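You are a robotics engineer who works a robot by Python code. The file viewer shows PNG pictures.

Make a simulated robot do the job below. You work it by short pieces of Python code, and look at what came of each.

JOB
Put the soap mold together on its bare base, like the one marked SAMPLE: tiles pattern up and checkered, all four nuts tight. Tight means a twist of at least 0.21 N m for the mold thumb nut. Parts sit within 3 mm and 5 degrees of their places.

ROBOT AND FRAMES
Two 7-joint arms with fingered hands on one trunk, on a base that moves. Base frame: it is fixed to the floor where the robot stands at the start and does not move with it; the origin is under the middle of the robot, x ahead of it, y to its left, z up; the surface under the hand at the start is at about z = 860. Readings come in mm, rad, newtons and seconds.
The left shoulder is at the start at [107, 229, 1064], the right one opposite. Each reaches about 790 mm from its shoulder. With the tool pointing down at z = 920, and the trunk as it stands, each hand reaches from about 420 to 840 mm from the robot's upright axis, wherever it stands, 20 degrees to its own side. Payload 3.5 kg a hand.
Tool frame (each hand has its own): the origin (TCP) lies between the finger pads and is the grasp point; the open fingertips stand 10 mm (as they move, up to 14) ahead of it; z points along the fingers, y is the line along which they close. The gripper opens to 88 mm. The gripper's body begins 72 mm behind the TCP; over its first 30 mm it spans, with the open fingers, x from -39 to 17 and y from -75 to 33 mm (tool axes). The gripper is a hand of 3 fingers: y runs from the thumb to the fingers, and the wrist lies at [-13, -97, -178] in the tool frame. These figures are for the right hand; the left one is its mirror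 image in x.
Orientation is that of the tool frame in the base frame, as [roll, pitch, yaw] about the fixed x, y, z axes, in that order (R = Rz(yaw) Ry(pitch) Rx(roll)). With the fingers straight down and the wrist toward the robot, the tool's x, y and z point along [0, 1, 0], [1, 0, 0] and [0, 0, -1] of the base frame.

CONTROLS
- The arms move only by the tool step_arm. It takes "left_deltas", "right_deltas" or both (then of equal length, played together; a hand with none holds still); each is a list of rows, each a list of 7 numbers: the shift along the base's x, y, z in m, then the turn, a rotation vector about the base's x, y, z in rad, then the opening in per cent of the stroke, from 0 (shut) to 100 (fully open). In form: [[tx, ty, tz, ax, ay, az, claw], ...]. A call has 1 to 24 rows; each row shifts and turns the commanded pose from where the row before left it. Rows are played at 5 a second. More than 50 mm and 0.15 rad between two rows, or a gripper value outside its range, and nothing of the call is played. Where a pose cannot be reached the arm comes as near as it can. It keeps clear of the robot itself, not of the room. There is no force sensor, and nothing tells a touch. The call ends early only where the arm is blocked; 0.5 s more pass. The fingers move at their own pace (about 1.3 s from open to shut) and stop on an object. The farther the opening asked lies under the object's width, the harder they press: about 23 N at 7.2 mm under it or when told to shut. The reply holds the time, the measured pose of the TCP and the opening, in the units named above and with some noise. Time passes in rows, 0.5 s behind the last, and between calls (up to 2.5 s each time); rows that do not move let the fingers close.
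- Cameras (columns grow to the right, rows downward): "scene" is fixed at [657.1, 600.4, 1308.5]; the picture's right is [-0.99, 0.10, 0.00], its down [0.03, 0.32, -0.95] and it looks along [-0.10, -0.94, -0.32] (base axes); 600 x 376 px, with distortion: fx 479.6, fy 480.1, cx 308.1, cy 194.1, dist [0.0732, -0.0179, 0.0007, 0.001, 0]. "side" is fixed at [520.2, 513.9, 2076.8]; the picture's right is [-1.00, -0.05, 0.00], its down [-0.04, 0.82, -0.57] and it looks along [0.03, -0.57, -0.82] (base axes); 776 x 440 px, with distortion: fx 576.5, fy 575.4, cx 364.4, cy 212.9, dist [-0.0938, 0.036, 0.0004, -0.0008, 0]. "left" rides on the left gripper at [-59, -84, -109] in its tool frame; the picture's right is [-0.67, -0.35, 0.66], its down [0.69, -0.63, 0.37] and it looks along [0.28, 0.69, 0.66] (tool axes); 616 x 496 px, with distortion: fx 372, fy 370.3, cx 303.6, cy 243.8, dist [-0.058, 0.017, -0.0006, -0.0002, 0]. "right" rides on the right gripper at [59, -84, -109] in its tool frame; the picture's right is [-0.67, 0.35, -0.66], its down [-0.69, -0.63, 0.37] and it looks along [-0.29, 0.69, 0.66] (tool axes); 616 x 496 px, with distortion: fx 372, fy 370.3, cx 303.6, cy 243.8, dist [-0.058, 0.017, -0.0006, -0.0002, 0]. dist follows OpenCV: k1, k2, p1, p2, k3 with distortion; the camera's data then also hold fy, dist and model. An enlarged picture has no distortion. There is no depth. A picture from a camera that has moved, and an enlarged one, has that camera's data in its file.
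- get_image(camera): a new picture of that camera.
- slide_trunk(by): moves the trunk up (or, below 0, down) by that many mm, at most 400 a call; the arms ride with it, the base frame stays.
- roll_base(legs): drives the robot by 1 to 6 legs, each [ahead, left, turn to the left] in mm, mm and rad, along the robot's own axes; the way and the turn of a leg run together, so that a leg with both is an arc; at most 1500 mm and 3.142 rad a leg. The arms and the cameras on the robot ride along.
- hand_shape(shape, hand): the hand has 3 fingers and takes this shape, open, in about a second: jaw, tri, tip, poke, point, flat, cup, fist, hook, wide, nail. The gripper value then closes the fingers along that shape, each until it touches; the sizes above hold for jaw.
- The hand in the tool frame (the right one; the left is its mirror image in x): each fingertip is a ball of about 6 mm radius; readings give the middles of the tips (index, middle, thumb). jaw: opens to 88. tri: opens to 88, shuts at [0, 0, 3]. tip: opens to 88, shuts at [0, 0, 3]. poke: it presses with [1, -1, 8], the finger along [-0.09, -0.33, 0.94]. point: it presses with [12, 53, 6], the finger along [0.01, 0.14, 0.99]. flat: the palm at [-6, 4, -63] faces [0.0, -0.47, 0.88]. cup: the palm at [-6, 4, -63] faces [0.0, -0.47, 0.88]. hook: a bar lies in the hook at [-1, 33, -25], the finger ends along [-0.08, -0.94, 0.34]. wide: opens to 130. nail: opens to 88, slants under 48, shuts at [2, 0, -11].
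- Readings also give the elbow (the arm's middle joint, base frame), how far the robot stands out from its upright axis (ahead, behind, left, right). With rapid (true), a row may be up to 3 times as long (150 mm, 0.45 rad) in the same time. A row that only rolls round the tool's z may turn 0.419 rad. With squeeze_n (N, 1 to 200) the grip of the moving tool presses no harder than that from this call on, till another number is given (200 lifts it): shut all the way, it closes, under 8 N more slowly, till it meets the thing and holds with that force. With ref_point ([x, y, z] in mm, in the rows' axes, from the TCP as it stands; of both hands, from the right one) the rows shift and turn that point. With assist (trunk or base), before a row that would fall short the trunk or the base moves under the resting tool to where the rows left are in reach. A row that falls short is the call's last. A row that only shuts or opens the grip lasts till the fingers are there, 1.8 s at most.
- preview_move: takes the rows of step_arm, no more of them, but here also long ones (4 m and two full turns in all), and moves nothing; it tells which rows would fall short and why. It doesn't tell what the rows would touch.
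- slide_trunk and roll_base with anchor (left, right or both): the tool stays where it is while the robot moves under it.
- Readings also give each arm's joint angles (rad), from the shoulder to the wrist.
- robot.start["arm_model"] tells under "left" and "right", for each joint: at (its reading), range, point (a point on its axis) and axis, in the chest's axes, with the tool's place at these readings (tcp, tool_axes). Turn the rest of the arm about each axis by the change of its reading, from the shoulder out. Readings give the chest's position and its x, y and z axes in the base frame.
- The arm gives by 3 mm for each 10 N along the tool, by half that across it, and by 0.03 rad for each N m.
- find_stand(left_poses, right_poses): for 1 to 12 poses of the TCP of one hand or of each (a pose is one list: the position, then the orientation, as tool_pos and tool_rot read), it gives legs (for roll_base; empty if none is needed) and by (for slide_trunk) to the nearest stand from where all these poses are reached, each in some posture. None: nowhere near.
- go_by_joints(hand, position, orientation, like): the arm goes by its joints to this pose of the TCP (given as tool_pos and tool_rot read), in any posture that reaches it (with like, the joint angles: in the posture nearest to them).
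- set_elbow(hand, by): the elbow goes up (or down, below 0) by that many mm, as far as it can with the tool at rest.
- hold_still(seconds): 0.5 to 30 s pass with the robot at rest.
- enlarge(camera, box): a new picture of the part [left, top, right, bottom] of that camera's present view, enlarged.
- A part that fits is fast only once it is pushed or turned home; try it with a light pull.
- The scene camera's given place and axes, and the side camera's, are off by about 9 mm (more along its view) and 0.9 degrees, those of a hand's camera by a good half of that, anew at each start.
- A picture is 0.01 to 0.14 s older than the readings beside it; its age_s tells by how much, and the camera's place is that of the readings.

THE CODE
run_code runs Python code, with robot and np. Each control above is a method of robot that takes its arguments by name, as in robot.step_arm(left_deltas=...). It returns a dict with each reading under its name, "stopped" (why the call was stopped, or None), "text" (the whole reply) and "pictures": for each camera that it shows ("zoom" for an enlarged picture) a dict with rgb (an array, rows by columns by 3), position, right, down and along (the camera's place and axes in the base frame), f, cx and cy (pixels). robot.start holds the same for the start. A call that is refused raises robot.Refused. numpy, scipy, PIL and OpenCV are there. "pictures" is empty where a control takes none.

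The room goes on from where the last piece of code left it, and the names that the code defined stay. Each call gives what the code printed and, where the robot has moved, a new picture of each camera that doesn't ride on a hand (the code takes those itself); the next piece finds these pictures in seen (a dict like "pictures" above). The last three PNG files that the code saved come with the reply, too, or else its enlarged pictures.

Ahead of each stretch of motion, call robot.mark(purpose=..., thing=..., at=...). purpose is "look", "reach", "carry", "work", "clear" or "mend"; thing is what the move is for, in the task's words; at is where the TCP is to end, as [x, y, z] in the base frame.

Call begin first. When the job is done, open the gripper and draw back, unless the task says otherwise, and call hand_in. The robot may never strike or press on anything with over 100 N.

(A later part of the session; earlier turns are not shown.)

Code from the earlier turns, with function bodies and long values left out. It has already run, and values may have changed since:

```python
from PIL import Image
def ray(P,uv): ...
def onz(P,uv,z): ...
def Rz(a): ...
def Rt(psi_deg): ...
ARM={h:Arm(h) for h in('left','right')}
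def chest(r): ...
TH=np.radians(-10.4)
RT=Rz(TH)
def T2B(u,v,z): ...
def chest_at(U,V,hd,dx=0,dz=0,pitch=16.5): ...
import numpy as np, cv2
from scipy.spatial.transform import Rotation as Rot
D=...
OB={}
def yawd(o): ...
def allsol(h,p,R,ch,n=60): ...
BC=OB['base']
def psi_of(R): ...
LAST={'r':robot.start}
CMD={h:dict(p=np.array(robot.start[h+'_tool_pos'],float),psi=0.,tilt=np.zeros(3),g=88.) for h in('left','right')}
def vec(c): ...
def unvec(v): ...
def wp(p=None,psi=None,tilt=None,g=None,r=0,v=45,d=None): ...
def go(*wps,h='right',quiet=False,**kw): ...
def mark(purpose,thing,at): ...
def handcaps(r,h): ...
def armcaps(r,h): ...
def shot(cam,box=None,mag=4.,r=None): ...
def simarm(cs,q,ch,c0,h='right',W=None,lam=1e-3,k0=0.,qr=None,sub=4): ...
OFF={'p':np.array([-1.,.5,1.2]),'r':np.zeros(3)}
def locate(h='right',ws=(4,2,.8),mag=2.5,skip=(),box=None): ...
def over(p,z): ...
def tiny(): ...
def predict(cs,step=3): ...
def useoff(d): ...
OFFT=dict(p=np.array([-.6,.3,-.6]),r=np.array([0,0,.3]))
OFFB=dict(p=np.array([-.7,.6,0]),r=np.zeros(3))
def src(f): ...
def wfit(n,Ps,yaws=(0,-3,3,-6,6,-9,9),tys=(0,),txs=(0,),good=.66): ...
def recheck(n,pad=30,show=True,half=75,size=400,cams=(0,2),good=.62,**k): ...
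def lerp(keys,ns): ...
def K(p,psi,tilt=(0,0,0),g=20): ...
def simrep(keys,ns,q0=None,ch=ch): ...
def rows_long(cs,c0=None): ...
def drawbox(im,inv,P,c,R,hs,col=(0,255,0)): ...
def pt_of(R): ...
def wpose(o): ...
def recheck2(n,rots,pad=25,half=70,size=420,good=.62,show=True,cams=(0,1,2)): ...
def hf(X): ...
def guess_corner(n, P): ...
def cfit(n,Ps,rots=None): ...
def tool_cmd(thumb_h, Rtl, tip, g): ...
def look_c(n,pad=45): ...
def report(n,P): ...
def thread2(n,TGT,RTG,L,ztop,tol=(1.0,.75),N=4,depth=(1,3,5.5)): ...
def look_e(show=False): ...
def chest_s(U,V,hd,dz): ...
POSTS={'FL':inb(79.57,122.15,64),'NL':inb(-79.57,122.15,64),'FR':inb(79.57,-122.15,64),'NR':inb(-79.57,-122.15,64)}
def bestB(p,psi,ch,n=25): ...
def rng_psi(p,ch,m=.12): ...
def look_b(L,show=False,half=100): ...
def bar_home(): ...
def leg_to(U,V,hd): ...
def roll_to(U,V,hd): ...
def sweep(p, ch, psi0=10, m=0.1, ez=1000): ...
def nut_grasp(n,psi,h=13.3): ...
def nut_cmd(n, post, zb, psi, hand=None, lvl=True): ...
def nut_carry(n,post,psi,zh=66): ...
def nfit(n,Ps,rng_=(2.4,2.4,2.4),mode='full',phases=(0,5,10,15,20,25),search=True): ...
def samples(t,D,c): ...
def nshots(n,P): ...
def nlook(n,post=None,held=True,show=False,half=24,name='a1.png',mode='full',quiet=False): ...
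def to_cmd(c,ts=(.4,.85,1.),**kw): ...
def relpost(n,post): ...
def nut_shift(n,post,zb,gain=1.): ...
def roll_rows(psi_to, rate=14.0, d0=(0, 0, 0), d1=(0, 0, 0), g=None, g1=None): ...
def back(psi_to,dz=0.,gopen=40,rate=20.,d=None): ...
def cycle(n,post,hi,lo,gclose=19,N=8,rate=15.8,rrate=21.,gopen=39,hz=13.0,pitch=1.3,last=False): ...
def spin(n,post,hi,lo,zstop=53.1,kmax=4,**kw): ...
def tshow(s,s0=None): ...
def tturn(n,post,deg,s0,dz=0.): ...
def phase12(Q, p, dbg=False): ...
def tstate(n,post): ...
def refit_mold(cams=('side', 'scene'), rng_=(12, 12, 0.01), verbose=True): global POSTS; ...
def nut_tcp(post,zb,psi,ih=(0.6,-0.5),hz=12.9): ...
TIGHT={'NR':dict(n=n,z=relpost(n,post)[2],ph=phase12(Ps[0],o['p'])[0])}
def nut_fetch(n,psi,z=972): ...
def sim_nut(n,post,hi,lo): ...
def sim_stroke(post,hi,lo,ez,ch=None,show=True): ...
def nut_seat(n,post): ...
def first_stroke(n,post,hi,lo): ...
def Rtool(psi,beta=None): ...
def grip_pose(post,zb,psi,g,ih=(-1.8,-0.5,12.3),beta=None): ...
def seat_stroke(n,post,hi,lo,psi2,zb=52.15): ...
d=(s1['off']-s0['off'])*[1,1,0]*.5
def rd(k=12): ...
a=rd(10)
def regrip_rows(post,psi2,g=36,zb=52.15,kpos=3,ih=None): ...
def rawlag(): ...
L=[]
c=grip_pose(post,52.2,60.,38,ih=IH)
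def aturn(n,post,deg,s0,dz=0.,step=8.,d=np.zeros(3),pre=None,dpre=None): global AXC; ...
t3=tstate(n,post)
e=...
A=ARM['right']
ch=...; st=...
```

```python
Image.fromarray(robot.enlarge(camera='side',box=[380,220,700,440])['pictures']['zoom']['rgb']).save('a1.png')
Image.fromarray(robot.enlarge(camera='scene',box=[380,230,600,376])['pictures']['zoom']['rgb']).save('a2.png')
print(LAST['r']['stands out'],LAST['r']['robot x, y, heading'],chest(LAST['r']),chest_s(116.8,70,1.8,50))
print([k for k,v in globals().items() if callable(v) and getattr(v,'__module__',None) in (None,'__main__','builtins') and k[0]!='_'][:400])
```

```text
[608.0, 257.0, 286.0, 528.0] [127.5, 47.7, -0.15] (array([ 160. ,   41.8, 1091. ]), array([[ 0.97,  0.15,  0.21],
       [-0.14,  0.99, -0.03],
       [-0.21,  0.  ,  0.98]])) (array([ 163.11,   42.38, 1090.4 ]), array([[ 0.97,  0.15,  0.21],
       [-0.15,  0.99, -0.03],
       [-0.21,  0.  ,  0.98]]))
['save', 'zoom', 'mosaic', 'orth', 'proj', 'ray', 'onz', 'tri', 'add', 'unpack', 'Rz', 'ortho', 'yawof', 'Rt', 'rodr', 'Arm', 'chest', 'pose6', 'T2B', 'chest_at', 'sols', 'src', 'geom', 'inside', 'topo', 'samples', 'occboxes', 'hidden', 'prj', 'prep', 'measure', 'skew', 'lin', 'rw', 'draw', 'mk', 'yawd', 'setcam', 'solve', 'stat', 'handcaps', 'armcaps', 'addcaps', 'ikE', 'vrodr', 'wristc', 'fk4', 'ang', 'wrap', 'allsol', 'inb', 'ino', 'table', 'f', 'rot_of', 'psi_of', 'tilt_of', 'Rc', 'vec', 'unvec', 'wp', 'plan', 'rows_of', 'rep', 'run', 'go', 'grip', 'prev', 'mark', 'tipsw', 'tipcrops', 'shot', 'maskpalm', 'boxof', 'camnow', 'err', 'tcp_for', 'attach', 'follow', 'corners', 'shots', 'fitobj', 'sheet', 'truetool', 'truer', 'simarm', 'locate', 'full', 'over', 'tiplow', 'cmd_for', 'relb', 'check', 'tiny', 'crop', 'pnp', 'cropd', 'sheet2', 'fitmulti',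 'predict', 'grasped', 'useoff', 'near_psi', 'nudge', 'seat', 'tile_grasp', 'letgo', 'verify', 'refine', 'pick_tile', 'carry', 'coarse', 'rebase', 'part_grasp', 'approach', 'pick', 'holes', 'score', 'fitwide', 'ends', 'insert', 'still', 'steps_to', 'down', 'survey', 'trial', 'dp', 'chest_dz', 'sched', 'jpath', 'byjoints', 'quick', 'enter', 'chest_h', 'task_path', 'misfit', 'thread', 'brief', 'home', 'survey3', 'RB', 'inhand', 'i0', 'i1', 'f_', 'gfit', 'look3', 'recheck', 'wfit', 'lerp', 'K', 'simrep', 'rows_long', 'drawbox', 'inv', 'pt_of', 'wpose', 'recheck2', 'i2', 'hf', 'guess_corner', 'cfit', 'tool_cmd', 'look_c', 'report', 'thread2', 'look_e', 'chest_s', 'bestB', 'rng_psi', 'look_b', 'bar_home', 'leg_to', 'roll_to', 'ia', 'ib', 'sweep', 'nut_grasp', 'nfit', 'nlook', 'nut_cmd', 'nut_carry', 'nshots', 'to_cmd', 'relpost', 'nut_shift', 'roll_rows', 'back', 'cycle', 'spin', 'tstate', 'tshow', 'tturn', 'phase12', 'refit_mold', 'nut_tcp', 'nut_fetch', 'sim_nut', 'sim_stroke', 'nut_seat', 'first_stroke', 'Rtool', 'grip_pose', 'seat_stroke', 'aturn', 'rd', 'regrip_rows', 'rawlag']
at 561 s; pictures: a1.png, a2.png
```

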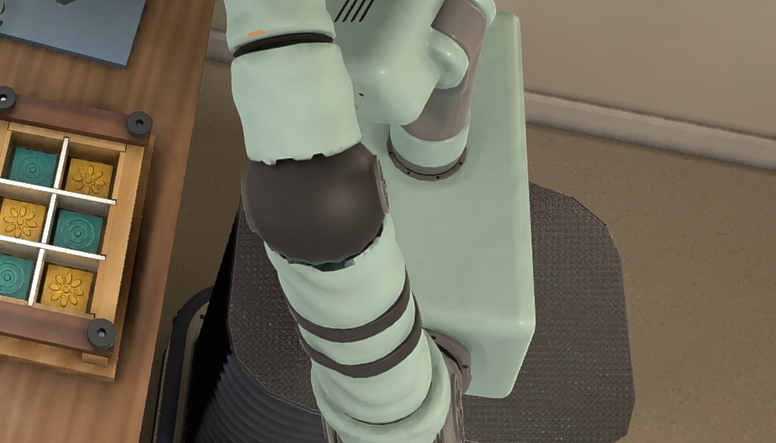

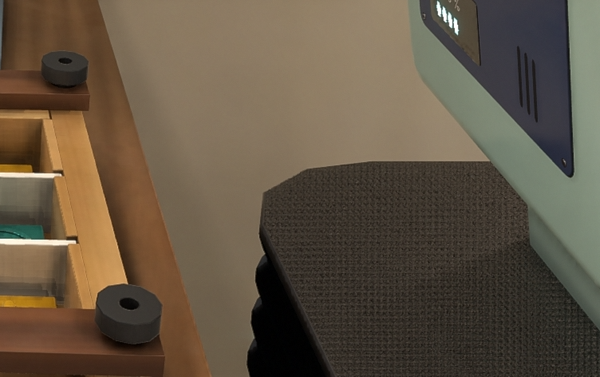

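```python
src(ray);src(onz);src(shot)
Z1=robot.enlarge(camera='side',box=[380,220,700,440])['pictures']['zoom'];Z2=robot.enlarge(camera='scene',box=[380,230,600,376])['pictures']['zoom']
def rz(Z,uv,z):
    d=np.array(Z['along'])+np.array(Z['right'])*(uv[0]-Z['cx'])/Z['f']+np.array(Z['down'])*(uv[1]-Z['cy'])/Z['f'];p=np.array(Z['position']);return p+d*(z-p[2])/d[2]
x0,y0,h0=LAST['r']['robot x, y, heading'];rb=lambda X:(Rz(-h0)@(X-[x0,y0,0]))[:2].round()
for z in(700,780,860):
    print(z,'side',[rb(rz(Z1,u,z)).tolist() for u in[(238,215),(228,320),(250,375),(290,410),(528,183),(572,194),(606,222),(622,262),(634,400)]])
    print('   scene',[rb(rz(Z2,u,z)).tolist() for u in[(262,225),(265,193),(305,170),(368,161),(480,162),(335,376)]])
for z in(100,200,300):
    print(z,'chassis',[rb(rz(Z1,u,z)).tolist() for u in[(210,288),(190,298),(175,322),(167,380),(160,440)]])
print('table edge',[(RT.T@rz(Z1,u,860)).round() for u in[(213,5),(143,440)]])
Image.fromarray(robot.enlarge(camera='side',box=[400,330,520,440])['pictures']['zoom']['rgb']).point(lambda v:255*(v/255)**.55).save('a1.png')
```

```text
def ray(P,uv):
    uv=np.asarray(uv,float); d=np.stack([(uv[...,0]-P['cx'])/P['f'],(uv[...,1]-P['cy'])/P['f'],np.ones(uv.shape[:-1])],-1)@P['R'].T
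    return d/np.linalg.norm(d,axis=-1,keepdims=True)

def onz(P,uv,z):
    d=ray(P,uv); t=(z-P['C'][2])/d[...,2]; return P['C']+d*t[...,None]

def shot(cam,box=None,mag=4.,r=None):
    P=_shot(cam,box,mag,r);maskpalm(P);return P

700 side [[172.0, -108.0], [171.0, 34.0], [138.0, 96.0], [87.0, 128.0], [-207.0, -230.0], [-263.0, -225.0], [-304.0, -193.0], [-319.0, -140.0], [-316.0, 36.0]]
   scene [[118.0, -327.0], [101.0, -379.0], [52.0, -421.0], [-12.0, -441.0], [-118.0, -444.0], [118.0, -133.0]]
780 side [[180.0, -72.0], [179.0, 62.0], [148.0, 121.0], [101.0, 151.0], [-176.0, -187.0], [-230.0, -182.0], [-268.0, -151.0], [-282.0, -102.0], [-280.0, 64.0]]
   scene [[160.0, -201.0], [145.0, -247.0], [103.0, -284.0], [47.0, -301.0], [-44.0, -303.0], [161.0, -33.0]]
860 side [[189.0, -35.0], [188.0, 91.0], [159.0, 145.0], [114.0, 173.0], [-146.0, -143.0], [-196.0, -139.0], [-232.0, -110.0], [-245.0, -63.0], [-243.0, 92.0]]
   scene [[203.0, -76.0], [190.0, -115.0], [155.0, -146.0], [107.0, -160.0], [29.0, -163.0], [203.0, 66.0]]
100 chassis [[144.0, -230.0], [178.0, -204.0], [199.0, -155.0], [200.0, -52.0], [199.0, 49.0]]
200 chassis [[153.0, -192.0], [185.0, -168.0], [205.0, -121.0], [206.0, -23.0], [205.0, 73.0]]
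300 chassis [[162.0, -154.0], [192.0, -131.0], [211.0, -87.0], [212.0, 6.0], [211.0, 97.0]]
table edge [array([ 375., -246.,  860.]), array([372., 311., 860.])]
at 561 s; pictures: a1.png
```

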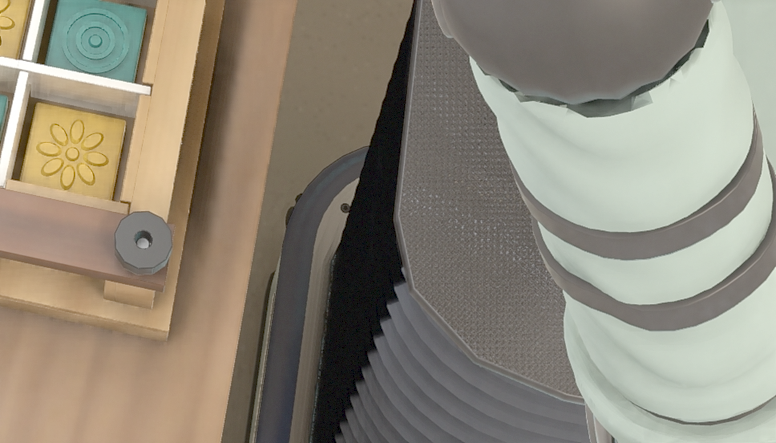

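```python
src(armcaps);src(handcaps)
def leftcaps(U,V,hd,dz):
    r=LAST['r'];x0,y0,h0=r['robot x, y, heading'];h1=np.radians(hd)+TH;Q=Rz(h1-h0);t=T2B(U,V,0)
    caps=handcaps(r,'left')+armcaps(r,'left')
    return [(Q@(np.array(p)-[x0,y0,0])+t+[0,0,dz-TRZ],rad) for p,rad in caps]
TRZ=50
def armdist(q,ch,caps):
    pp,RR,ps,ax=ARM['right'].fk(np.array(q),ch);pts=[]
    for a_,b_,rad in[(ps[1],ps[3],52),(ps[3],ps[5],48),(ps[5],pp-RR[:,2]*70,50)]:
        pts+=[(a_+(b_-a_)*t,rad) for t in np.linspace(0,1,9)]
    return min(np.linalg.norm(p-c_)-r1-r2 for p,r1 in pts for c_,r2 in caps if c_[2]<1400 and np.linalg.norm(c_-ch[0])>260)
st=(116.8,70,20,-40);ch=chest_s(*st);caps=leftcaps(*st)
print(min(c_[2] for c_,_ in caps),caps[0])
for post_,hi,lo in[('FL',92,-68),('FR',98,-68)]:
  for ez in(1000,1040,1080):
    p=POSTS[post_]+[0,0,3];Q,E,mg=allsol('right',p,Rt(hi),ch,80);s_=(Q[:,5]<0)&(Q[:,2]<-.1)&(Q[:,0]>0)
    q0=Q[s_][np.abs(E[s_][:,2]-ez).argmin()];cs=[K(p,x) for x in np.linspace(hi,lo,13)];out=simarm(cs,q0,ch,cs[0]);print(post_,ez)
    for c,(q,e,er) in list(zip(cs,out))[::3]: print('  ',round(c['psi']),q,(RT.T@e).round(),round(er,1),'d %.0f'%armdist(q,ch,caps))
```

```text
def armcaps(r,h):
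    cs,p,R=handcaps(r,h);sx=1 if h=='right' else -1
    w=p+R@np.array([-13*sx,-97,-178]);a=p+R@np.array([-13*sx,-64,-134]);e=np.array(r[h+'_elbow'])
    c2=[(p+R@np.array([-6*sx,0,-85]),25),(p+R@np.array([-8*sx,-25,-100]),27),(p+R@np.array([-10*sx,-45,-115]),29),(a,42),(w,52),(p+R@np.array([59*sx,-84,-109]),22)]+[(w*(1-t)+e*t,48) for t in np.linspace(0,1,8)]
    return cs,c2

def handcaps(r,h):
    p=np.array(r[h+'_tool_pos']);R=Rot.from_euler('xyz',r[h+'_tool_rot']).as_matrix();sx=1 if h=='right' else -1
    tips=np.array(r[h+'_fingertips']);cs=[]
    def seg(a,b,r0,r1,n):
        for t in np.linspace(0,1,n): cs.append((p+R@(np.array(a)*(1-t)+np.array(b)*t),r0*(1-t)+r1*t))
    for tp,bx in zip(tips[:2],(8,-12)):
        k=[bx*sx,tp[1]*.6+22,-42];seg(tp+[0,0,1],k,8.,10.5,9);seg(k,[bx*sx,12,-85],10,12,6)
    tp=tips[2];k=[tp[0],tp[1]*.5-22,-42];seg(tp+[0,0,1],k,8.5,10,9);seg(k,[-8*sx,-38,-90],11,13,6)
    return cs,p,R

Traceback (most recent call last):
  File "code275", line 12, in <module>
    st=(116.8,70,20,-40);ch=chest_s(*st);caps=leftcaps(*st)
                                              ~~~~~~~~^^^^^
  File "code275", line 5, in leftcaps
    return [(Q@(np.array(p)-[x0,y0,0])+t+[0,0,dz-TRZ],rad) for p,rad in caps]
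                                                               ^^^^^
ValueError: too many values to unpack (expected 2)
at 561 s; pictures: none, as the robot has not moved
```

```python
def leftcaps(U,V,hd,dz):
    r=LAST['r'];x0,y0,h0=r['robot x, y, heading'];h1=np.radians(hd)+TH;Q=Rz(h1-h0);t=T2B(U,V,0)
    c1,c2=armcaps(r,'left')
    return [(Q@(np.array(p)-[x0,y0,0])+t+[0,0,dz-TRZ],rad) for p,rad in c1+c2]
st=(116.8,70,20,-40);ch=chest_s(*st);caps=leftcaps(*st)
print(min(c_[2] for c_,_ in caps),caps[0])
for post_,hi,lo in[('FL',92,-68),('FR',98,-68)]:
  for ez in(1000,1040,1080):
    p=POSTS[post_]+[0,0,3];Q,E,mg=allsol('right',p,Rt(hi),ch,80);s_=(Q[:,5]<0)&(Q[:,2]<-.1)&(Q[:,0]>0)
    q0=Q[s_][np.abs(E[s_][:,2]-ez).argmin()];cs=[K(p,x) for x in np.linspace(hi,lo,13)];out=simarm(cs,q0,ch,cs[0]);print(post_,ez)
    for c,(q,e,er) in list(zip(cs,out))[::3]: print('  ',round(c['psi']),q,(RT.T@e).round(),round(er,1),'d %.0f'%armdist(q,ch,caps))
```

```text
1231.6803406931992 (array([ 576.8 ,   40.89, 1231.87]), np.float64(8.0))
FL 1000
   92 [ 1.78  0.52 -0.12  0.65  1.97 -2.3  -0.21] [ 616.  -30. 1008.] 0.0 d 211
   52 [ 1.57  0.61 -0.22  1.21  1.67 -2.04  0.49] [619. -73. 951.] 0.0 d 201
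   12 [ 1.58  0.62 -0.39  1.39  1.42 -2.17  1.33] [619. -73. 952.] 0.0 d 149
   -28 [ 1.7   0.53 -0.53  1.23  1.54 -2.67  2.28] [615. -29. 976.] 0.0 d 141
   -68 [ 2.01  0.37 -0.89  0.58  1.88 -2.84  2.97] [ 586.   42. 1049.] 7.0 d 126
FL 1040
   92 [ 1.88  0.72 -0.84  0.65  2.45 -1.93 -0.4 ] [ 621.  -63. 1041.] 0.0 d 210
   52 [ 1.82  0.96 -1.    1.22  2.02 -1.45  0.35] [ 621. -137. 1041.] 0.0 d 198
   12 [ 1.97  0.98 -1.24  1.4   1.73 -1.55  1.32] [ 616. -131. 1074.] 0.0 d 148
   -28 [ 2.15  0.81 -1.49  1.25  1.88 -1.94  2.16] [ 608.  -71. 1105.] 0.0 d 118
   -68 [ 2.24  0.5  -1.73  0.72  2.35 -2.33  2.77] [ 582.   22. 1105.] 0.0 d 97
FL 1080
   92 [ 2.05  0.79 -1.43  0.66  2.86 -1.72 -0.59] [ 615.  -71. 1077.] 0.0 d 198
   52 [ 2.21  1.03 -1.72  1.23  2.39 -1.05  0.11] [ 600. -136. 1122.] 0.0 d 183
   12 [ 2.5   0.93 -2.13  1.4   2.04 -0.96  1.15] [ 572. -104. 1182.] 0.0 d 122
   -28 [ 2.6   0.64 -2.37  1.24  2.27 -1.29  1.89] [ 548.  -24. 1199.] 0.0 d 64
   -68 [ 2.46  0.35 -2.51  0.71  2.84 -1.91  2.44] [ 547.   54. 1142.] 0.0 d 54
FR 1000
   98 [ 1.58  1.03 -0.25  0.76  2.79 -2.8  -0.11] [ 613. -186. 1004.] 0.0 d 281
   56 [ 1.26  1.03  0.08  1.29  2.15 -2.29  0.28] [ 592. -227.  940.] 0.0 d 296
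   15 [ 1.15  1.12 -0.    1.61  1.77 -2.11  0.97] [ 576. -255.  935.] 0.0 d 286
   -26 [ 1.32  1.22 -0.37  1.68  1.74 -2.37  1.93] [ 584. -252.  977.] 0.0 d 228
   -68 [ 1.79  1.25 -1.08  1.48  2.24 -2.73  2.98] [ 597. -217. 1056.] 0.0 d 214
FR 1040
   98 [ 1.65  1.14 -0.63  0.76  2.83 -2.46 -0.41] [ 606. -204. 1026.] 0.0 d 280
   56 [ 1.37  1.38 -0.51  1.3   2.34 -1.74 -0.02] [ 566. -281. 1011.] 0.0 d 294
   15 [ 1.38  1.53 -0.65  1.62  1.89 -1.52  0.83] [ 544. -305. 1034.] 0.0 d 286
   -26 [ 1.61  1.45 -0.89  1.7   1.77 -1.98  1.86] [ 565. -276. 1048.] 0.0 d 228
   -68 [ 1.93  1.28 -1.3   1.48  2.17 -2.51  2.84] [ 591. -219. 1081.] 0.0 d 214
FR 1080
   98 [ 2.22  1.23 -2.12  0.77 -2.8  -1.97 -1.03] [ 588. -197. 1116.] 0.0 d 254
   56 [ 2.46  1.27 -2.54  0.98 -2.84 -1.37 -0.81] [ 564. -213. 1152.] 27.3 d 251
   15 [ 2.4   1.17 -2.54  0.7  -2.84 -1.43 -0.18] [ 578. -185. 1147.] 78.5 d 240
   -26 [ 2.4   1.16 -2.54  0.69 -2.84 -1.57  0.55] [ 579. -182. 1147.] 69.9 d 239
   -68 [ 2.4   0.67 -2.54  0.49 -2.84 -2.79  2.66] [ 584.  -35. 1146.] 90.7 d 137
at 561 s; pictures: none, as the robot has not moved
```

```python
mark('clear','thumb nut',over(CMD['right']['p'],974)+OFF['p'])
r=go(wp(over(CMD['right']['p'],974),tilt=np.zeros(3),g=42,v=14))
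E0=rawlag();print(E0)
mark('reach','thumb nut',np.array(r['right_tool_pos']))
x0,y0,h0=LAST['r']['robot x, y, heading'];turn=float(np.radians(20)+TH-h0);print(turn)
r=robot.roll_base(legs=[[0,0,turn]],anchor='right');LAST['r']=r;print(r['stopped'],r['robot x, y, heading'],r['right_tool_pos'],r['right_joint angles'],r['right_elbow']);print(rawlag())
if not r['stopped']:
    r=robot.slide_trunk(by=-90,anchor='right');LAST['r']=r;print(r['text']);print(rawlag())
```

```text
t562.3 p [ 645.1 -195.1  974.2] err [-3.96  0.88  0.2 ] rot [ 0.85  0.34 -0.18] w 42.3 q [ 1.66  1.29 -1.24  1.92  1.76 -1.15  0.85] elb [ 426. -376. 1155.] 
(array([ 0.85,  0.34, -0.18]), array([-3.96,  0.88,  0.2 ]))
0.3175516081914556
None [122.2, 54.9, 0.167] [646.1, -194.4, 973.6] [1.482, 1.876, -1.22, 2.196, 1.778, -0.99, 0.829] [350.2, -441.4, 1184.3]
(array([0.94, 0.13, 0.17]), array([-2.96,  1.58, -0.4 ]))
t: 567.4
left_tool_pos: [528.4, 39.5, 1237.0]
left_tool_rot: [3.141, -0.001, 1.741]
left_width: 87.7
left_shape: jaw
left_fingertips: [[-4.6, 48.4, 2.4], [9.7, 49.9, 2.6], [0.9, -50.1, 0.3]]
left_joint angles: [2.971, 0.536, -1.285, 1.121, -2.257, 2.477, -2.829]
left_elbow: [361.8, 273.6, 1269.8]
right_tool_pos: [644.5, -194.6, 974.3]
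right_tool_rot: [3.135, -0.016, 1.993]
right_width: 42.3
right_shape: jaw
right_fingertips: [[5.1, 26.1, 2.9], [-9.6, 26.6, 2.6], [0.9, -28.3, 2.0]]
right_joint angles: [1.758, 2.056, -0.97, 2.196, 2.218, -1.34, 0.827]
right_elbow: [349.9, -435.3, 1092.6]
trunk travel left (down, up): [-82.0, 373.0]
robot x, y, heading: [122.2, 54.9, 0.167]
stands out: [531.0, 252.0, 286.0, 594.0]
chest position: [200.9, 59.8, 987.9]
chest axes: [[0.9203, 0.1581, -0.3577], [-0.1687, 0.9857, 0.0017], [0.3529, 0.0588, 0.9338]]
(array([0.99, 0.03, 0.16]), array([-4.56,  1.38,  0.3 ]))
at 567 s; pictures: scene, side
```

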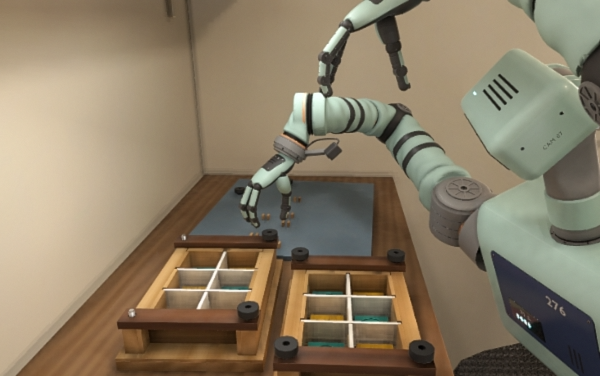

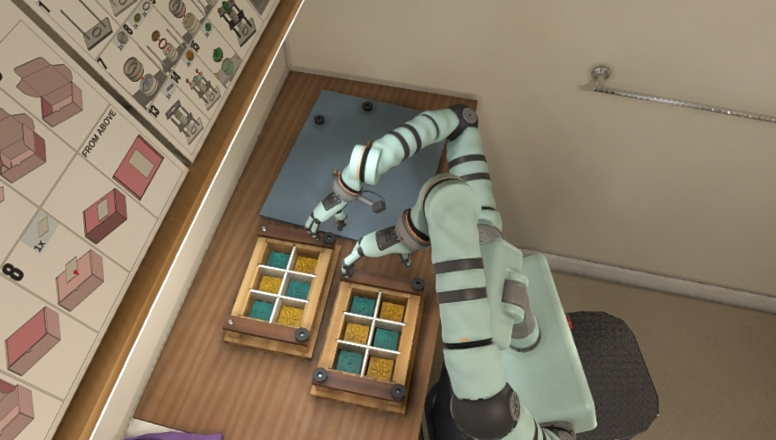

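```python
x0,y0,h0=127.5,47.7,-0.15
CMD['left']=K(np.array(r['left_tool_pos']),psi_of(Rot.from_euler('xyz',r['left_tool_rot']).as_matrix()),g=88)
P=locate();print(OFF,OFFT,OFFB);tiny()
def simchain(segs):
    q=LAST['r']['right_joint angles'];c0=CMD['right'];ch=chest(LAST['r']);caps=sum(armcaps(LAST['r'],'left'),[])
    for name,cs in segs:
        out=simarm(cs,q,ch,c0);Q=np.array([x[0] for x in out]);E=np.array([RT.T@x[1] for x in out]);mg=np.minimum(Q-A.rng[:,0],A.rng[:,1]-Q)
        print('%-10s'%name,Q[-1],'elb',E[-1].round(),'minz %d minV %d'%(E[:,2].min(),E[:,1].min()),'mg %.2f j%d'%(mg.min(),mg.min(0).argmin()+1),'err %.1f'%max(x[2] for x in out),'d %.0f'%min(armdist(x,ch,caps) for x in Q[::2]))
        q=Q[-1];c0=cs[-1]
def line(c0,c1,k=16): return [unvec(vec(c0)+(vec(c1)-vec(c0))*t)|{'g':40} for t in np.arange(1,k+1)/k]
def trip(c0,n,pp,post,hi,lo):
    a=K(over(OB[n]['p'],972),pp);b=K(OB[n]['p']+[0,0,13],pp);c=K(over(POSTS[post],972),hi);d=K(POSTS[post]+[0,0,5],hi);e=K(d['p'],lo);f=K(d['p'],hi);g=K(d['p'],20)
    return [('to '+n,line(c0,a)),('down',line(a,b,5)),('up',line(b,a,5)),('to '+post,line(a,c,24)),('down',line(c,d,3)),('stroke',line(d,e)),('back',line(e,f)),('end',line(f,g))],K(over(POSTS[post],972),20)
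for n_,pp,post_,hi in[('n2',-40,'FL',90),('n2',-70,'FL',90),('n1',-40,'FR',92),('n2',-40,'FR',92)]:
    print(n_,pp,post_);sg,ce=trip(CMD['right'],n_,pp,post_,hi,-68);simchain(sg)
```

```text
loc n=1795/1859 med=0.14 in=84% true [ 645.07 -194.63  975.07] off [-3.99  1.35  1.07] [0.99 0.01 0.29] dv [-0.76 -0.93  0.41] [ 0.1   0.1  -0.11]
{'p': array([-3.99,  1.35,  1.07]), 'r': array([0.99, 0.01, 0.29])} {'p': array([-3.3,  0.5,  0.1]), 'r': array([0., 0., 0.])} {'p': array([-3. ,  0.8,  0. ]), 'r': array([0.2, 0.1, 0. ])}
n2 -40 FL
to n2      [ 1.72  2.27 -1.46  0.99  2.22 -1.32  0.39] elb [ 367. -383. 1091.] minz 1091 minV -384 mg 0.08 j2 err 0.0 d 245
down       [ 1.78  2.3  -1.78  1.15  2.19 -0.98  0.33] elb [ 355. -388. 1080.] minz 1079 minV -388 mg 0.26 j2 err 0.0 d 298
up         [ 1.72  2.27 -1.46  0.99  2.22 -1.32  0.39] elb [ 367. -383. 1091.] minz 1082 minV -387 mg 0.26 j2 err 0.0 d 298
to FL      [ 2.07  0.81 -1.19  0.69  2.71 -1.84 -0.4 ] elb [ 615.  -73. 1071.] minz 1069 minV -385 mg 0.15 j5 err 0.0 d 217
down       [ 2.02  0.83 -1.19  0.76  2.67 -1.77 -0.42] elb [ 618.  -84. 1058.] minz 1058 minV -83 mg 0.16 j5 err 0.0 d 200
stroke     [ 2.44  0.46 -2.16  0.75  2.63 -2.12  2.63] elb [ 560.   33. 1131.] minz 1061 minV -147 mg 0.24 j5 err 0.0 d 71
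back       [ 2.02  0.83 -1.2   0.76  2.68 -1.76 -0.43] elb [ 618.  -84. 1059.] minz 1059 minV -146 mg 0.18 j5 err 0.0 d 71
end        [ 2.28  1.05 -1.66  1.42  1.93 -1.24  1.08] elb [ 596. -137. 1122.] minz 1060 minV -146 mg 0.23 j5 err 0.0 d 148
n2 -70 FL
to n2      [ 1.47  2.25 -1.31  1.11  1.98 -1.41  1.13] elb [ 375. -374. 1109.] minz 1097 minV -380 mg 0.08 j2 err 0.0 d 242
down       [ 1.46  2.26 -1.58  1.26  1.91 -1.08  1.18] elb [ 372. -377. 1104.] minz 1103 minV -377 mg 0.30 j2 err 0.0 d 304
up         [ 1.47  2.25 -1.31  1.11  1.98 -1.41  1.13] elb [ 375. -374. 1109.] minz 1105 minV -376 mg 0.30 j2 err 0.0 d 304
to FL      [ 2.03  0.79 -1.05  0.68  2.62 -1.89 -0.35] elb [ 617.  -71. 1062.] minz 1056 minV -379 mg 0.20 j2 err 0.0 d 219
down       [ 1.97  0.81 -1.05  0.76  2.59 -1.83 -0.37] elb [ 620.  -81. 1048.] minz 1048 minV -81 mg 0.25 j5 err 0.0 d 202
stroke     [ 2.39  0.49 -2.    0.75  2.54 -2.22  2.7 ] elb [ 568.   26. 1122.] minz 1048 minV -147 mg 0.30 j7 err 0.0 d 82
back       [ 1.98  0.81 -1.06  0.76  2.59 -1.82 -0.38] elb [ 620.  -81. 1049.] minz 1049 minV -147 mg 0.27 j5 err 0.0 d 82
end        [ 2.16  1.05 -1.46  1.42  1.87 -1.36  1.12] elb [ 605. -140. 1099.] minz 1048 minV -147 mg 0.32 j5 err 0.0 d 151
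n1 -40 FR
to n1      [ 1.62  1.93 -1.18  0.86  2.   -1.42  0.66] elb [ 462. -355. 1078.] minz 1078 minV -378 mg 0.31 j2 err 0.0 d 245
down       [ 1.45  1.99 -1.4   1.05  2.07 -1.03  0.64] elb [ 448. -364. 1075.] minz 1074 minV -363 mg 0.58 j2 err 0.0 d 301
up         [ 1.62  1.93 -1.18  0.86  2.   -1.42  0.66] elb [ 462. -355. 1078.] minz 1076 minV -363 mg 0.58 j2 err 0.0 d 301
to FR      [ 1.71  1.21 -0.62  0.85  2.84 -2.45 -0.24] elb [ 601. -215. 1029.] minz 1029 minV -363 mg 0.02 j5 err 0.0 d 293
down       [ 1.63  1.21 -0.58  0.91  2.79 -2.38 -0.29] elb [ 599. -223. 1013.] minz 1013 minV -222 mg 0.04 j5 err 0.0 d 292
stroke     [ 2.03  1.31 -1.35  1.51  2.26 -2.57  2.89] elb [ 587. -220. 1081.] minz 1002 minV -305 mg 0.11 j7 err 0.0 d 204
back       [ 1.62  1.21 -0.56  0.91  2.78 -2.39 -0.28] elb [ 600. -222. 1012.] minz 999 minV -304 mg 0.08 j5 err 0.0 d 204
end        [ 1.39  1.53 -0.56  1.61  1.98 -1.6   0.76] elb [ 545. -305. 1021.] minz 999 minV -305 mg 0.14 j5 err 0.0 d 296
n2 -40 FR
to n2      [ 1.72  2.27 -1.46  0.99  2.22 -1.32  0.39] elb [ 367. -383. 1091.] minz 1091 minV -384 mg 0.08 j2 err 0.0 d 245
down       [ 1.78  2.3  -1.78  1.15  2.19 -0.98  0.33] elb [ 355. -388. 1080.] minz 1079 minV -388 mg 0.26 j2 err 0.0 d 298
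up         [ 1.72  2.27 -1.46  0.99  2.22 -1.32  0.39] elb [ 367. -383. 1091.] minz 1082 minV -387 mg 0.26 j2 err 0.0 d 298
to FR      [ 1.71  1.21 -0.62  0.85  2.84 -2.45 -0.24] elb [ 601. -215. 1029.] minz 1028 minV -386 mg 0.02 j5 err 0.0 d 294
down       [ 1.63  1.21 -0.58  0.91  2.79 -2.38 -0.29] elb [ 600. -223. 1013.] minz 1012 minV -222 mg 0.04 j5 err 0.0 d 292
stroke     [ 2.03  1.31 -1.35  1.51  2.26 -2.57  2.89] elb [ 587. -220. 1081.] minz 1002 minV -305 mg 0.11 j7 err 0.0 d 204
back       [ 1.62  1.21 -0.55  0.91  2.78 -2.39 -0.28] elb [ 600. -222. 1011.] minz 999 minV -304 mg 0.08 j5 err 0.0 d 204
end        [ 1.38  1.53 -0.55  1.61  1.97 -1.6   0.76] elb [ 545. -305. 1020.] minz 999 minV -304 mg 0.14 j5 err 0.0 d 296
at 567 s; pictures: none, as the robot has not moved
```

```python
OFFT['p']=np.array([-3.9,1.1,0.6]);OFFB['p']=np.array([-3.7,1.2,0.5])
n='n2';post='FR';o=OB[n]
sg,ce=trip(CMD['right'],n,-30,post,85,-65);simchain(sg)
Ps=nut_fetch(n,-30)
```

```text
to n2      [ 1.8   2.24 -1.49  0.89  2.33 -1.38  0.15] elb [ 375. -384. 1085.] minz 1084 minV -386 mg 0.09 j2 err 0.0 d 246
down       [ 1.88  2.29 -1.84  1.07  2.34 -1.04  0.05] elb [ 359. -391. 1070.] minz 1070 minV -390 mg 0.28 j2 err 0.0 d 296
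up         [ 1.8   2.24 -1.49  0.89  2.33 -1.38  0.15] elb [ 375. -384. 1085.] minz 1073 minV -389 mg 0.28 j2 err 0.0 d 296
to FR      [ 1.79  1.34 -0.92  0.95  2.84 -2.12 -0.37] elb [ 586. -239. 1048.] minz 1048 minV -386 mg 0.02 j5 err 0.0 d 294
down       [ 1.72  1.35 -0.9   1.01  2.8  -2.04 -0.43] elb [ 584. -248. 1037.] minz 1037 minV -247 mg 0.04 j5 err 0.0 d 292
stroke     [ 2.14  1.34 -1.51  1.53  2.18 -2.39  2.74] elb [ 579. -224. 1098.] minz 1037 minV -309 mg 0.16 j5 err 0.0 d 204
back       [ 1.71  1.35 -0.89  1.01  2.8  -2.05 -0.42] elb [ 584. -247. 1036.] minz 1036 minV -309 mg 0.06 j5 err 0.0 d 204
end        [ 1.69  1.64 -1.01  1.63  2.03 -1.4   0.69] elb [ 531. -310. 1059.] minz 1036 minV -309 mg 0.11 j5 err 0.0 d 296
pred end [ 1.86  2.27 -1.76  1.01  2.35 -1.12  0.07] elb [ 366. -389. 1074.] minz 1073 minV -388 margin 0.10 j2 err 0.0
15 every row is in reach
t571.6 p [ 583.4 -693.9  905.2] err [-3.81  1.76  0.25] rot [ 0.79 -0.69  0.27] w 42.3 q [ 1.8   2.26 -1.75  1.    2.42 -1.1   0.04] elb [ 370. -387. 1076.] 
loc n=118/118 med=0.09 in=97% true [ 584.33 -694.21  905.12] off [-2.89  1.45  0.17] [ 0.73 -0.64  0.11] dv [ 0.19 -1.4  -0.39] [-0.14  0.03 -0.01]
n2 [ 582.23 -694.66  870.25] 0.65
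t572.7 p [ 584.  -694.6  884. ] err [-2.23  1.57  0.62] rot [ 0.76 -0.74  0.38] w 35.6 q [ 1.82  2.27 -1.83  1.03  2.43 -1.02 -0.  ] elb [ 368. -390. 1071.] 
t574.0 p [ 583.9 -694.6  884.1] err [-2.33  1.57  0.72] rot [ 0.79 -0.69  0.38] w 25.0 q [ 1.82  2.27 -1.83  1.03  2.43 -1.02 -0.  ] elb [ 368. -390. 1071.] 
[[5.6, 18.5, 3.4], [-9.1, 17.6, 3.1], [-0.4, -18.1, 2.4]]
nut n2 sc 0.68 n=[66, 68, 67] inhand [-0.8   1.5  13.08] tilt(tool) [ 0.7 -0.3] phase 18.7 in-hand phase 18.5 off [-3.07  1.17  0.06]
at 574 s; pictures: scene, side, a1.png
```

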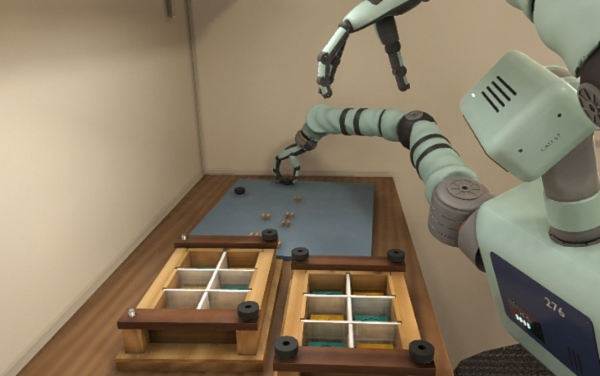

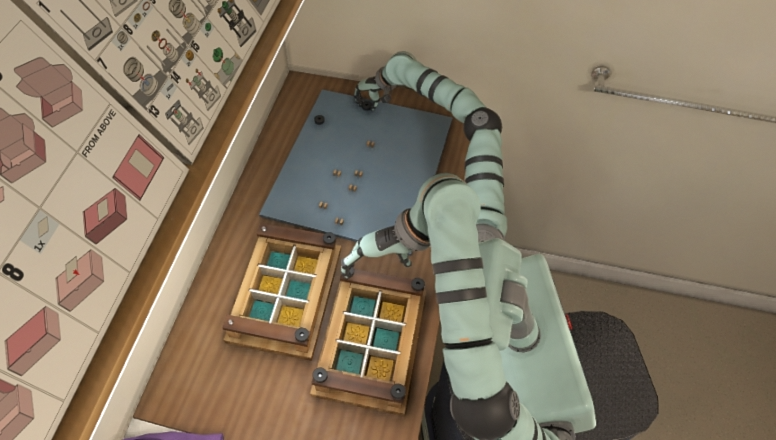

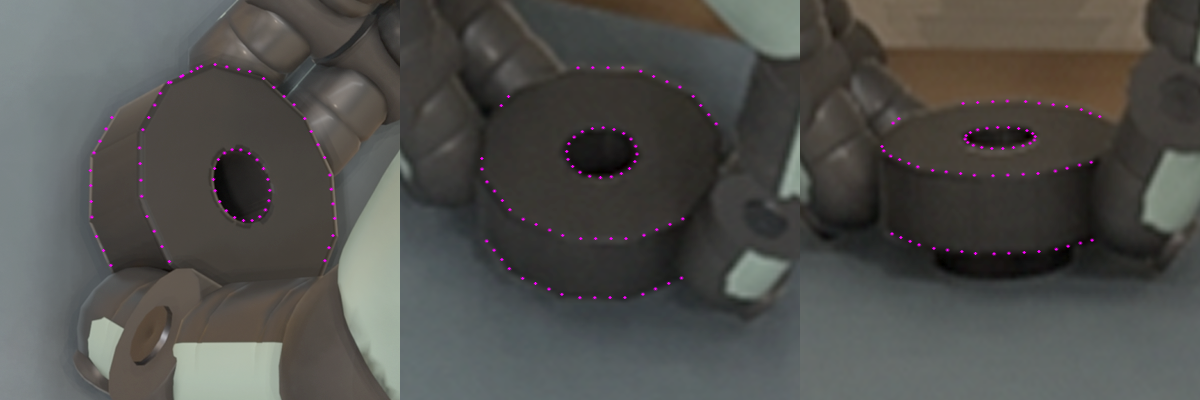

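```python
hi,lo=82,-68
sim_nut(n,post,hi,lo)
r=nut_carry(n,post,hi);Ps=nlook(n,post,show=True)
```

```text
carry max err 0.0 max q5 2.84
82 [ 1.79  1.39 -1.05  1.02  2.81 -1.94 -0.46] [ 583. -251. 1046.] 0.0
57 [ 1.75  1.55 -1.07  1.31  2.53 -1.54 -0.16] [ 555. -289. 1054.] 0.0
32 [ 1.8   1.64 -1.14  1.54  2.2  -1.34  0.35] [ 536. -306. 1064.] 0.0
7 [ 1.88  1.64 -1.22  1.68  1.91 -1.42  0.99] [ 535. -305. 1071.] 0.0
-18 [ 1.97  1.57 -1.3   1.72  1.82 -1.71  1.62] [ 549. -287. 1078.] 0.0
-43 [ 2.09  1.46 -1.43  1.65  1.93 -2.06  2.21] [ 567. -256. 1089.] 0.0
-68 [ 2.23  1.32 -1.64  1.49  2.2  -2.34  2.74] [ 582. -216. 1108.] 0.0
pred end [ 1.82  1.38 -1.05  1.    2.83 -1.98 -0.44] elb [ 584. -248. 1051.] minz 1050 minV -386 margin 0.02 j5 err 0.0
18 every row is in reach
t578.7 p [ 805.  -221.3  958. ] err [-0.87  0.6  -0.58] rot [0.2  1.14 0.06] w 24.0 q [ 1.84  1.38 -1.08  0.97  2.86 -2.   -0.43] elb [ 583. -244. 1048.] 
nut n2 sc 0.71 n=[65, 36, 27] inhand [-1.33  1.23 13.22] tilt(tool) [ 0.1 -1. ] phase 7.2 in-hand phase 15.0 off [-1.    1.42 -0.58]
    rel post [ 2.93  0.3  64.75] tilt [ 0.9 -0.8]
at 579 s; pictures: scene, side, a1.png
```

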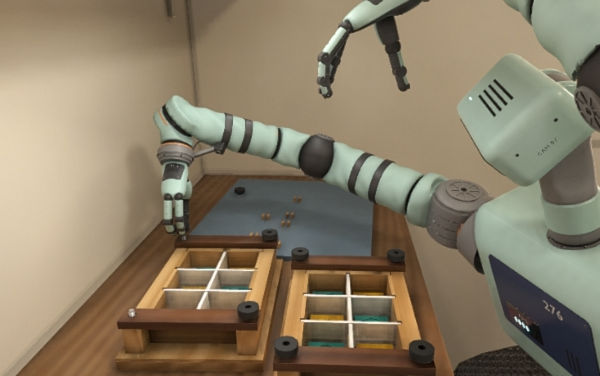

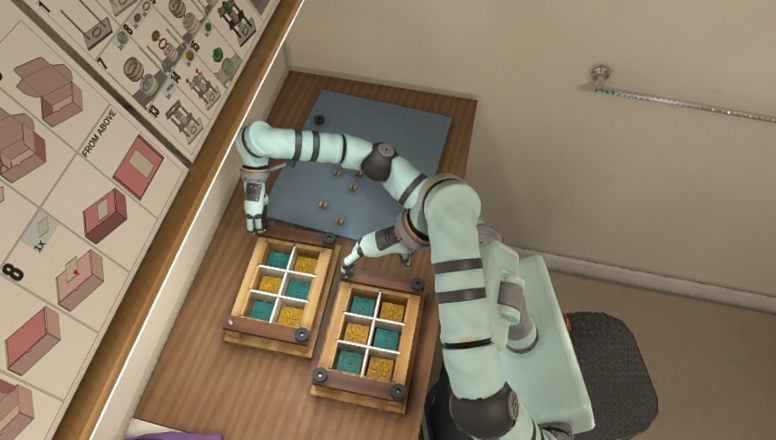

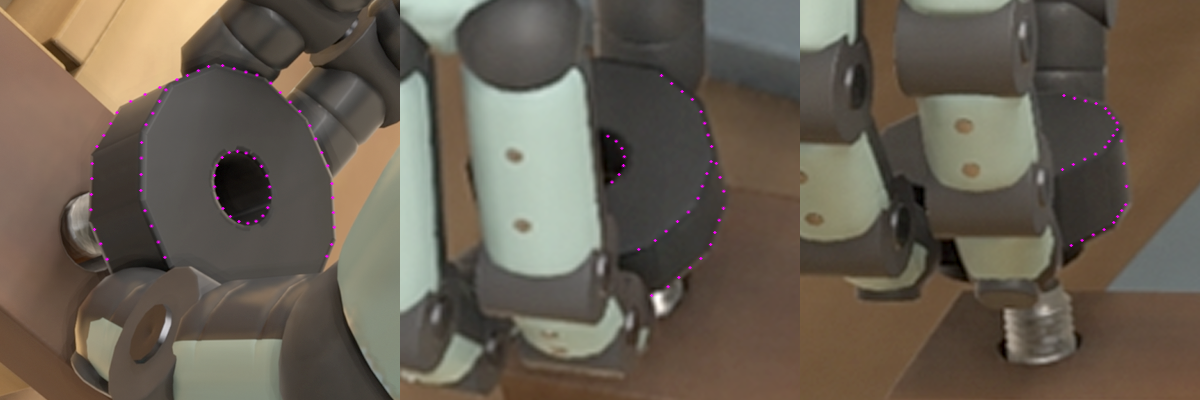

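```python
NBIAS=np.zeros(3)
Ps=nut_seat(n,post);print(LAST['r']['right_joint angles'],LAST['r']['right_width'])
```

```text
nut n2 sc 0.70 n=[65, 35, 27] inhand [-1.45  1.26 13.22] tilt(tool) [ 0.5 -1. ] phase 6.5 in-hand phase 14.2 off [-1.9   1.28 -0.35]
    rel post [-0.75 -0.24 61.63] tilt [ 0.6 -0.8]
nut n2 sc 0.70 n=[65, 34, 25] inhand [-1.4   1.05 12.86] tilt(tool) [ 1.7 -0.5] phase 7.1 in-hand phase 14.8 off [-1.44  1.64  0.17]
    rel post [ 0.12  0.15 57.79] tilt [-0.6 -0.4]
[1.773, 1.379, -1.002, 1.009, 2.822, -1.993, -0.422] 24.2
at 581 s; pictures: scene, side, a1.png
```

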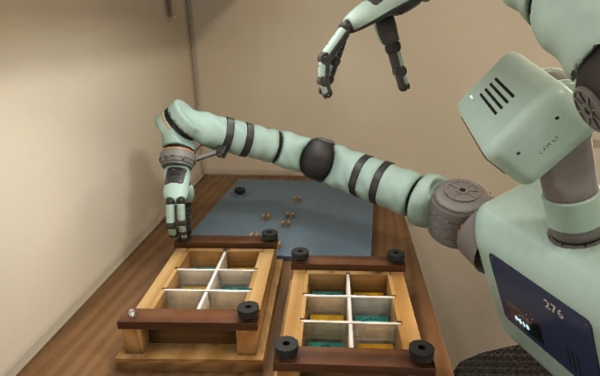

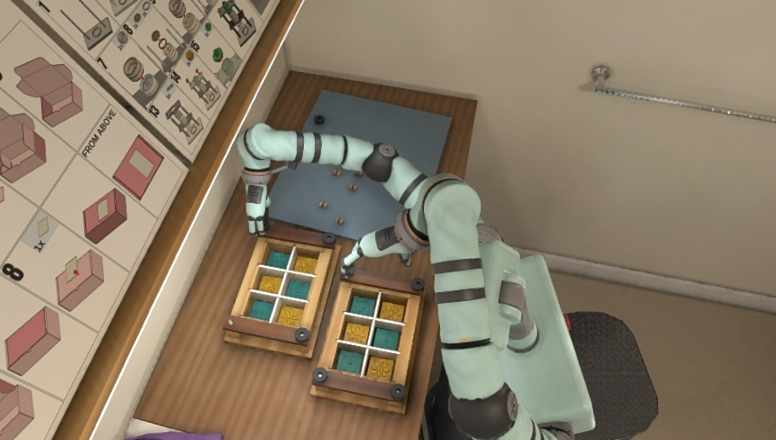

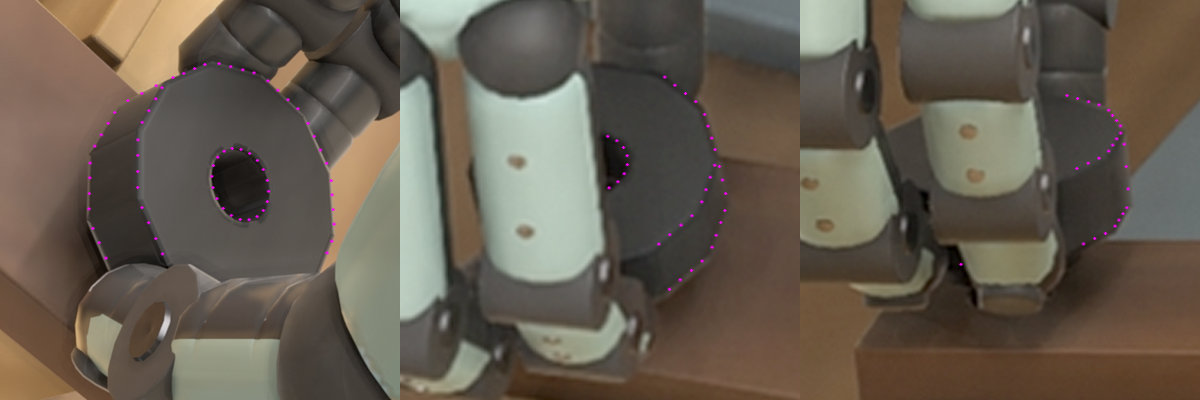

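```python
Ps=first_stroke(n,post,hi,lo);print(LAST['r']['right_joint angles'],LAST['r']['right_elbow'])
```

```text
t584.5 p [ 805.  -218.7  950.7] err [-0.9   0.63  1.3 ] rot [-0.07 -1.    0.4 ] w 22.8 q [ 2.17  1.33 -1.55  1.51  2.19 -2.4   2.78] elb [ 582. -218. 1101.] 
t588.0 p [ 803.  -217.7  951. ] err [-1.78  2.5   0.96] rot [0.78 0.72 0.51] w 37.2 q [ 1.7   1.34 -0.87  1.    2.77 -2.03 -0.4 ] elb [ 587. -247. 1034.] 
nut n2 sc 0.71 n=[81, 52, 37] inhand [ 0.07 -1.65 13.51] tilt(tool) [1.1 0.8] phase 8.3 in-hand phase 15.7 off [-1.07  2.3   0.56]
    rel post [ 0.13 -0.05 57.07] tilt [-0.4  0.3]
[1.696, 1.342, -0.867, 0.997, 2.772, -2.032, -0.396] [532.7, -349.2, 1033.5]
at 588 s; pictures: scene, side, a1.png
```

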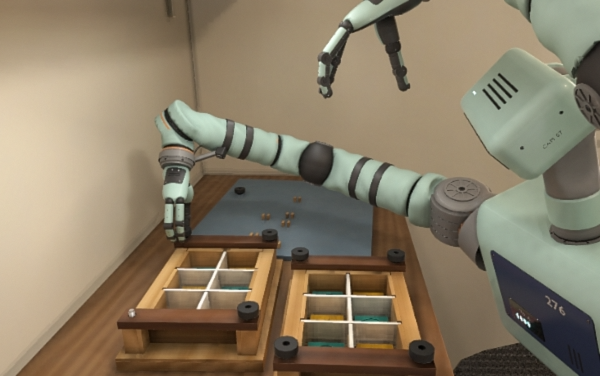

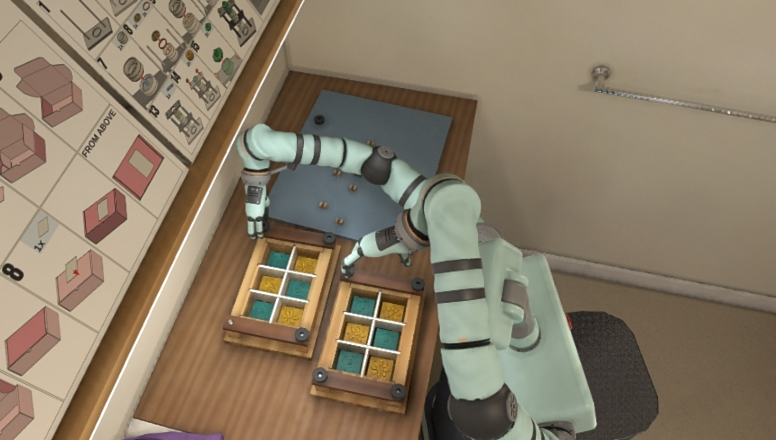

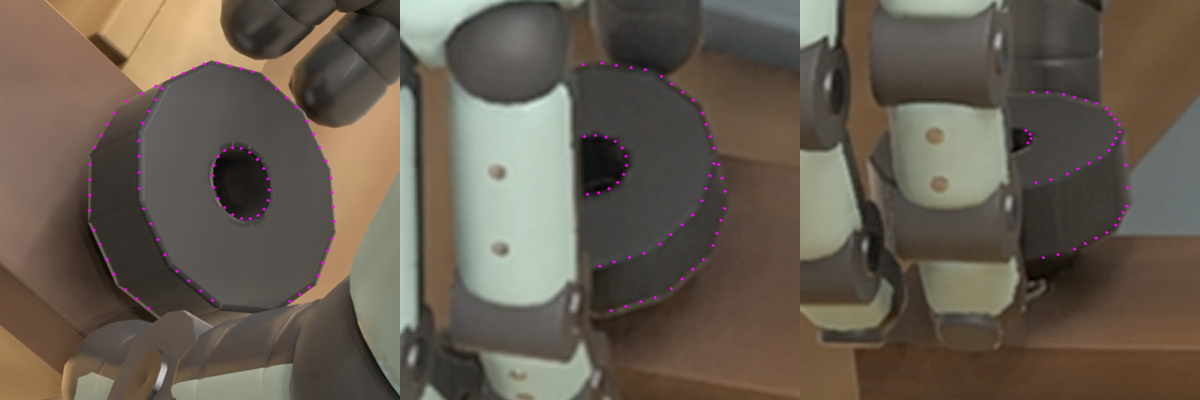

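```python
NBIAS=np.array([0.1,0.0,0]);mark('work','thumb nut',POSTS[post]+[0,0,1])
spin(n,post,hi,lo,kmax=3,rrate=22.,zstop=52.95,hz=13.1)
```

```text
t594.3 p [ 803.6 -218.6  951. ] err [-0.72  2.16  1.5 ] rot [0.76 0.6  0.51] w 38.8 q [ 1.69  1.35 -0.87  1.    2.77 -2.02 -0.4 ] elb [ 584. -245. 1035.] 
   z 57.07 -> [ 0.21 -0.01 56.64] sc 0.67 phase 12.1 inhand [-0.71 -0.8  13.81]
t600.6 p [ 802.8 -217.3  949.1] err [-1.52  3.46  0.65] rot [0.78 0.72 0.63] w 38.5 q [ 1.69  1.35 -0.86  1.    2.77 -2.03 -0.4 ] elb [ 584. -249. 1031.] 
   z 56.64 -> [ 0.02 -0.08 56.23] sc 0.70 phase 22.6 inhand [-0.56 -0.59 12.71]
t606.9 p [ 802.7 -217.7  948.7] err [-1.62  3.06  0.8 ] rot [0.58 0.92 0.4 ] w 38.7 q [ 1.68  1.34 -0.84  1.    2.77 -2.04 -0.39] elb [ 589. -248. 1030.] 
   z 56.23 -> [-0.03 -0.01 55.79] sc 0.72 phase 28.3 inhand [-0.57 -0.21 12.72]
at 607 s; pictures: scene, side, a1.png
```

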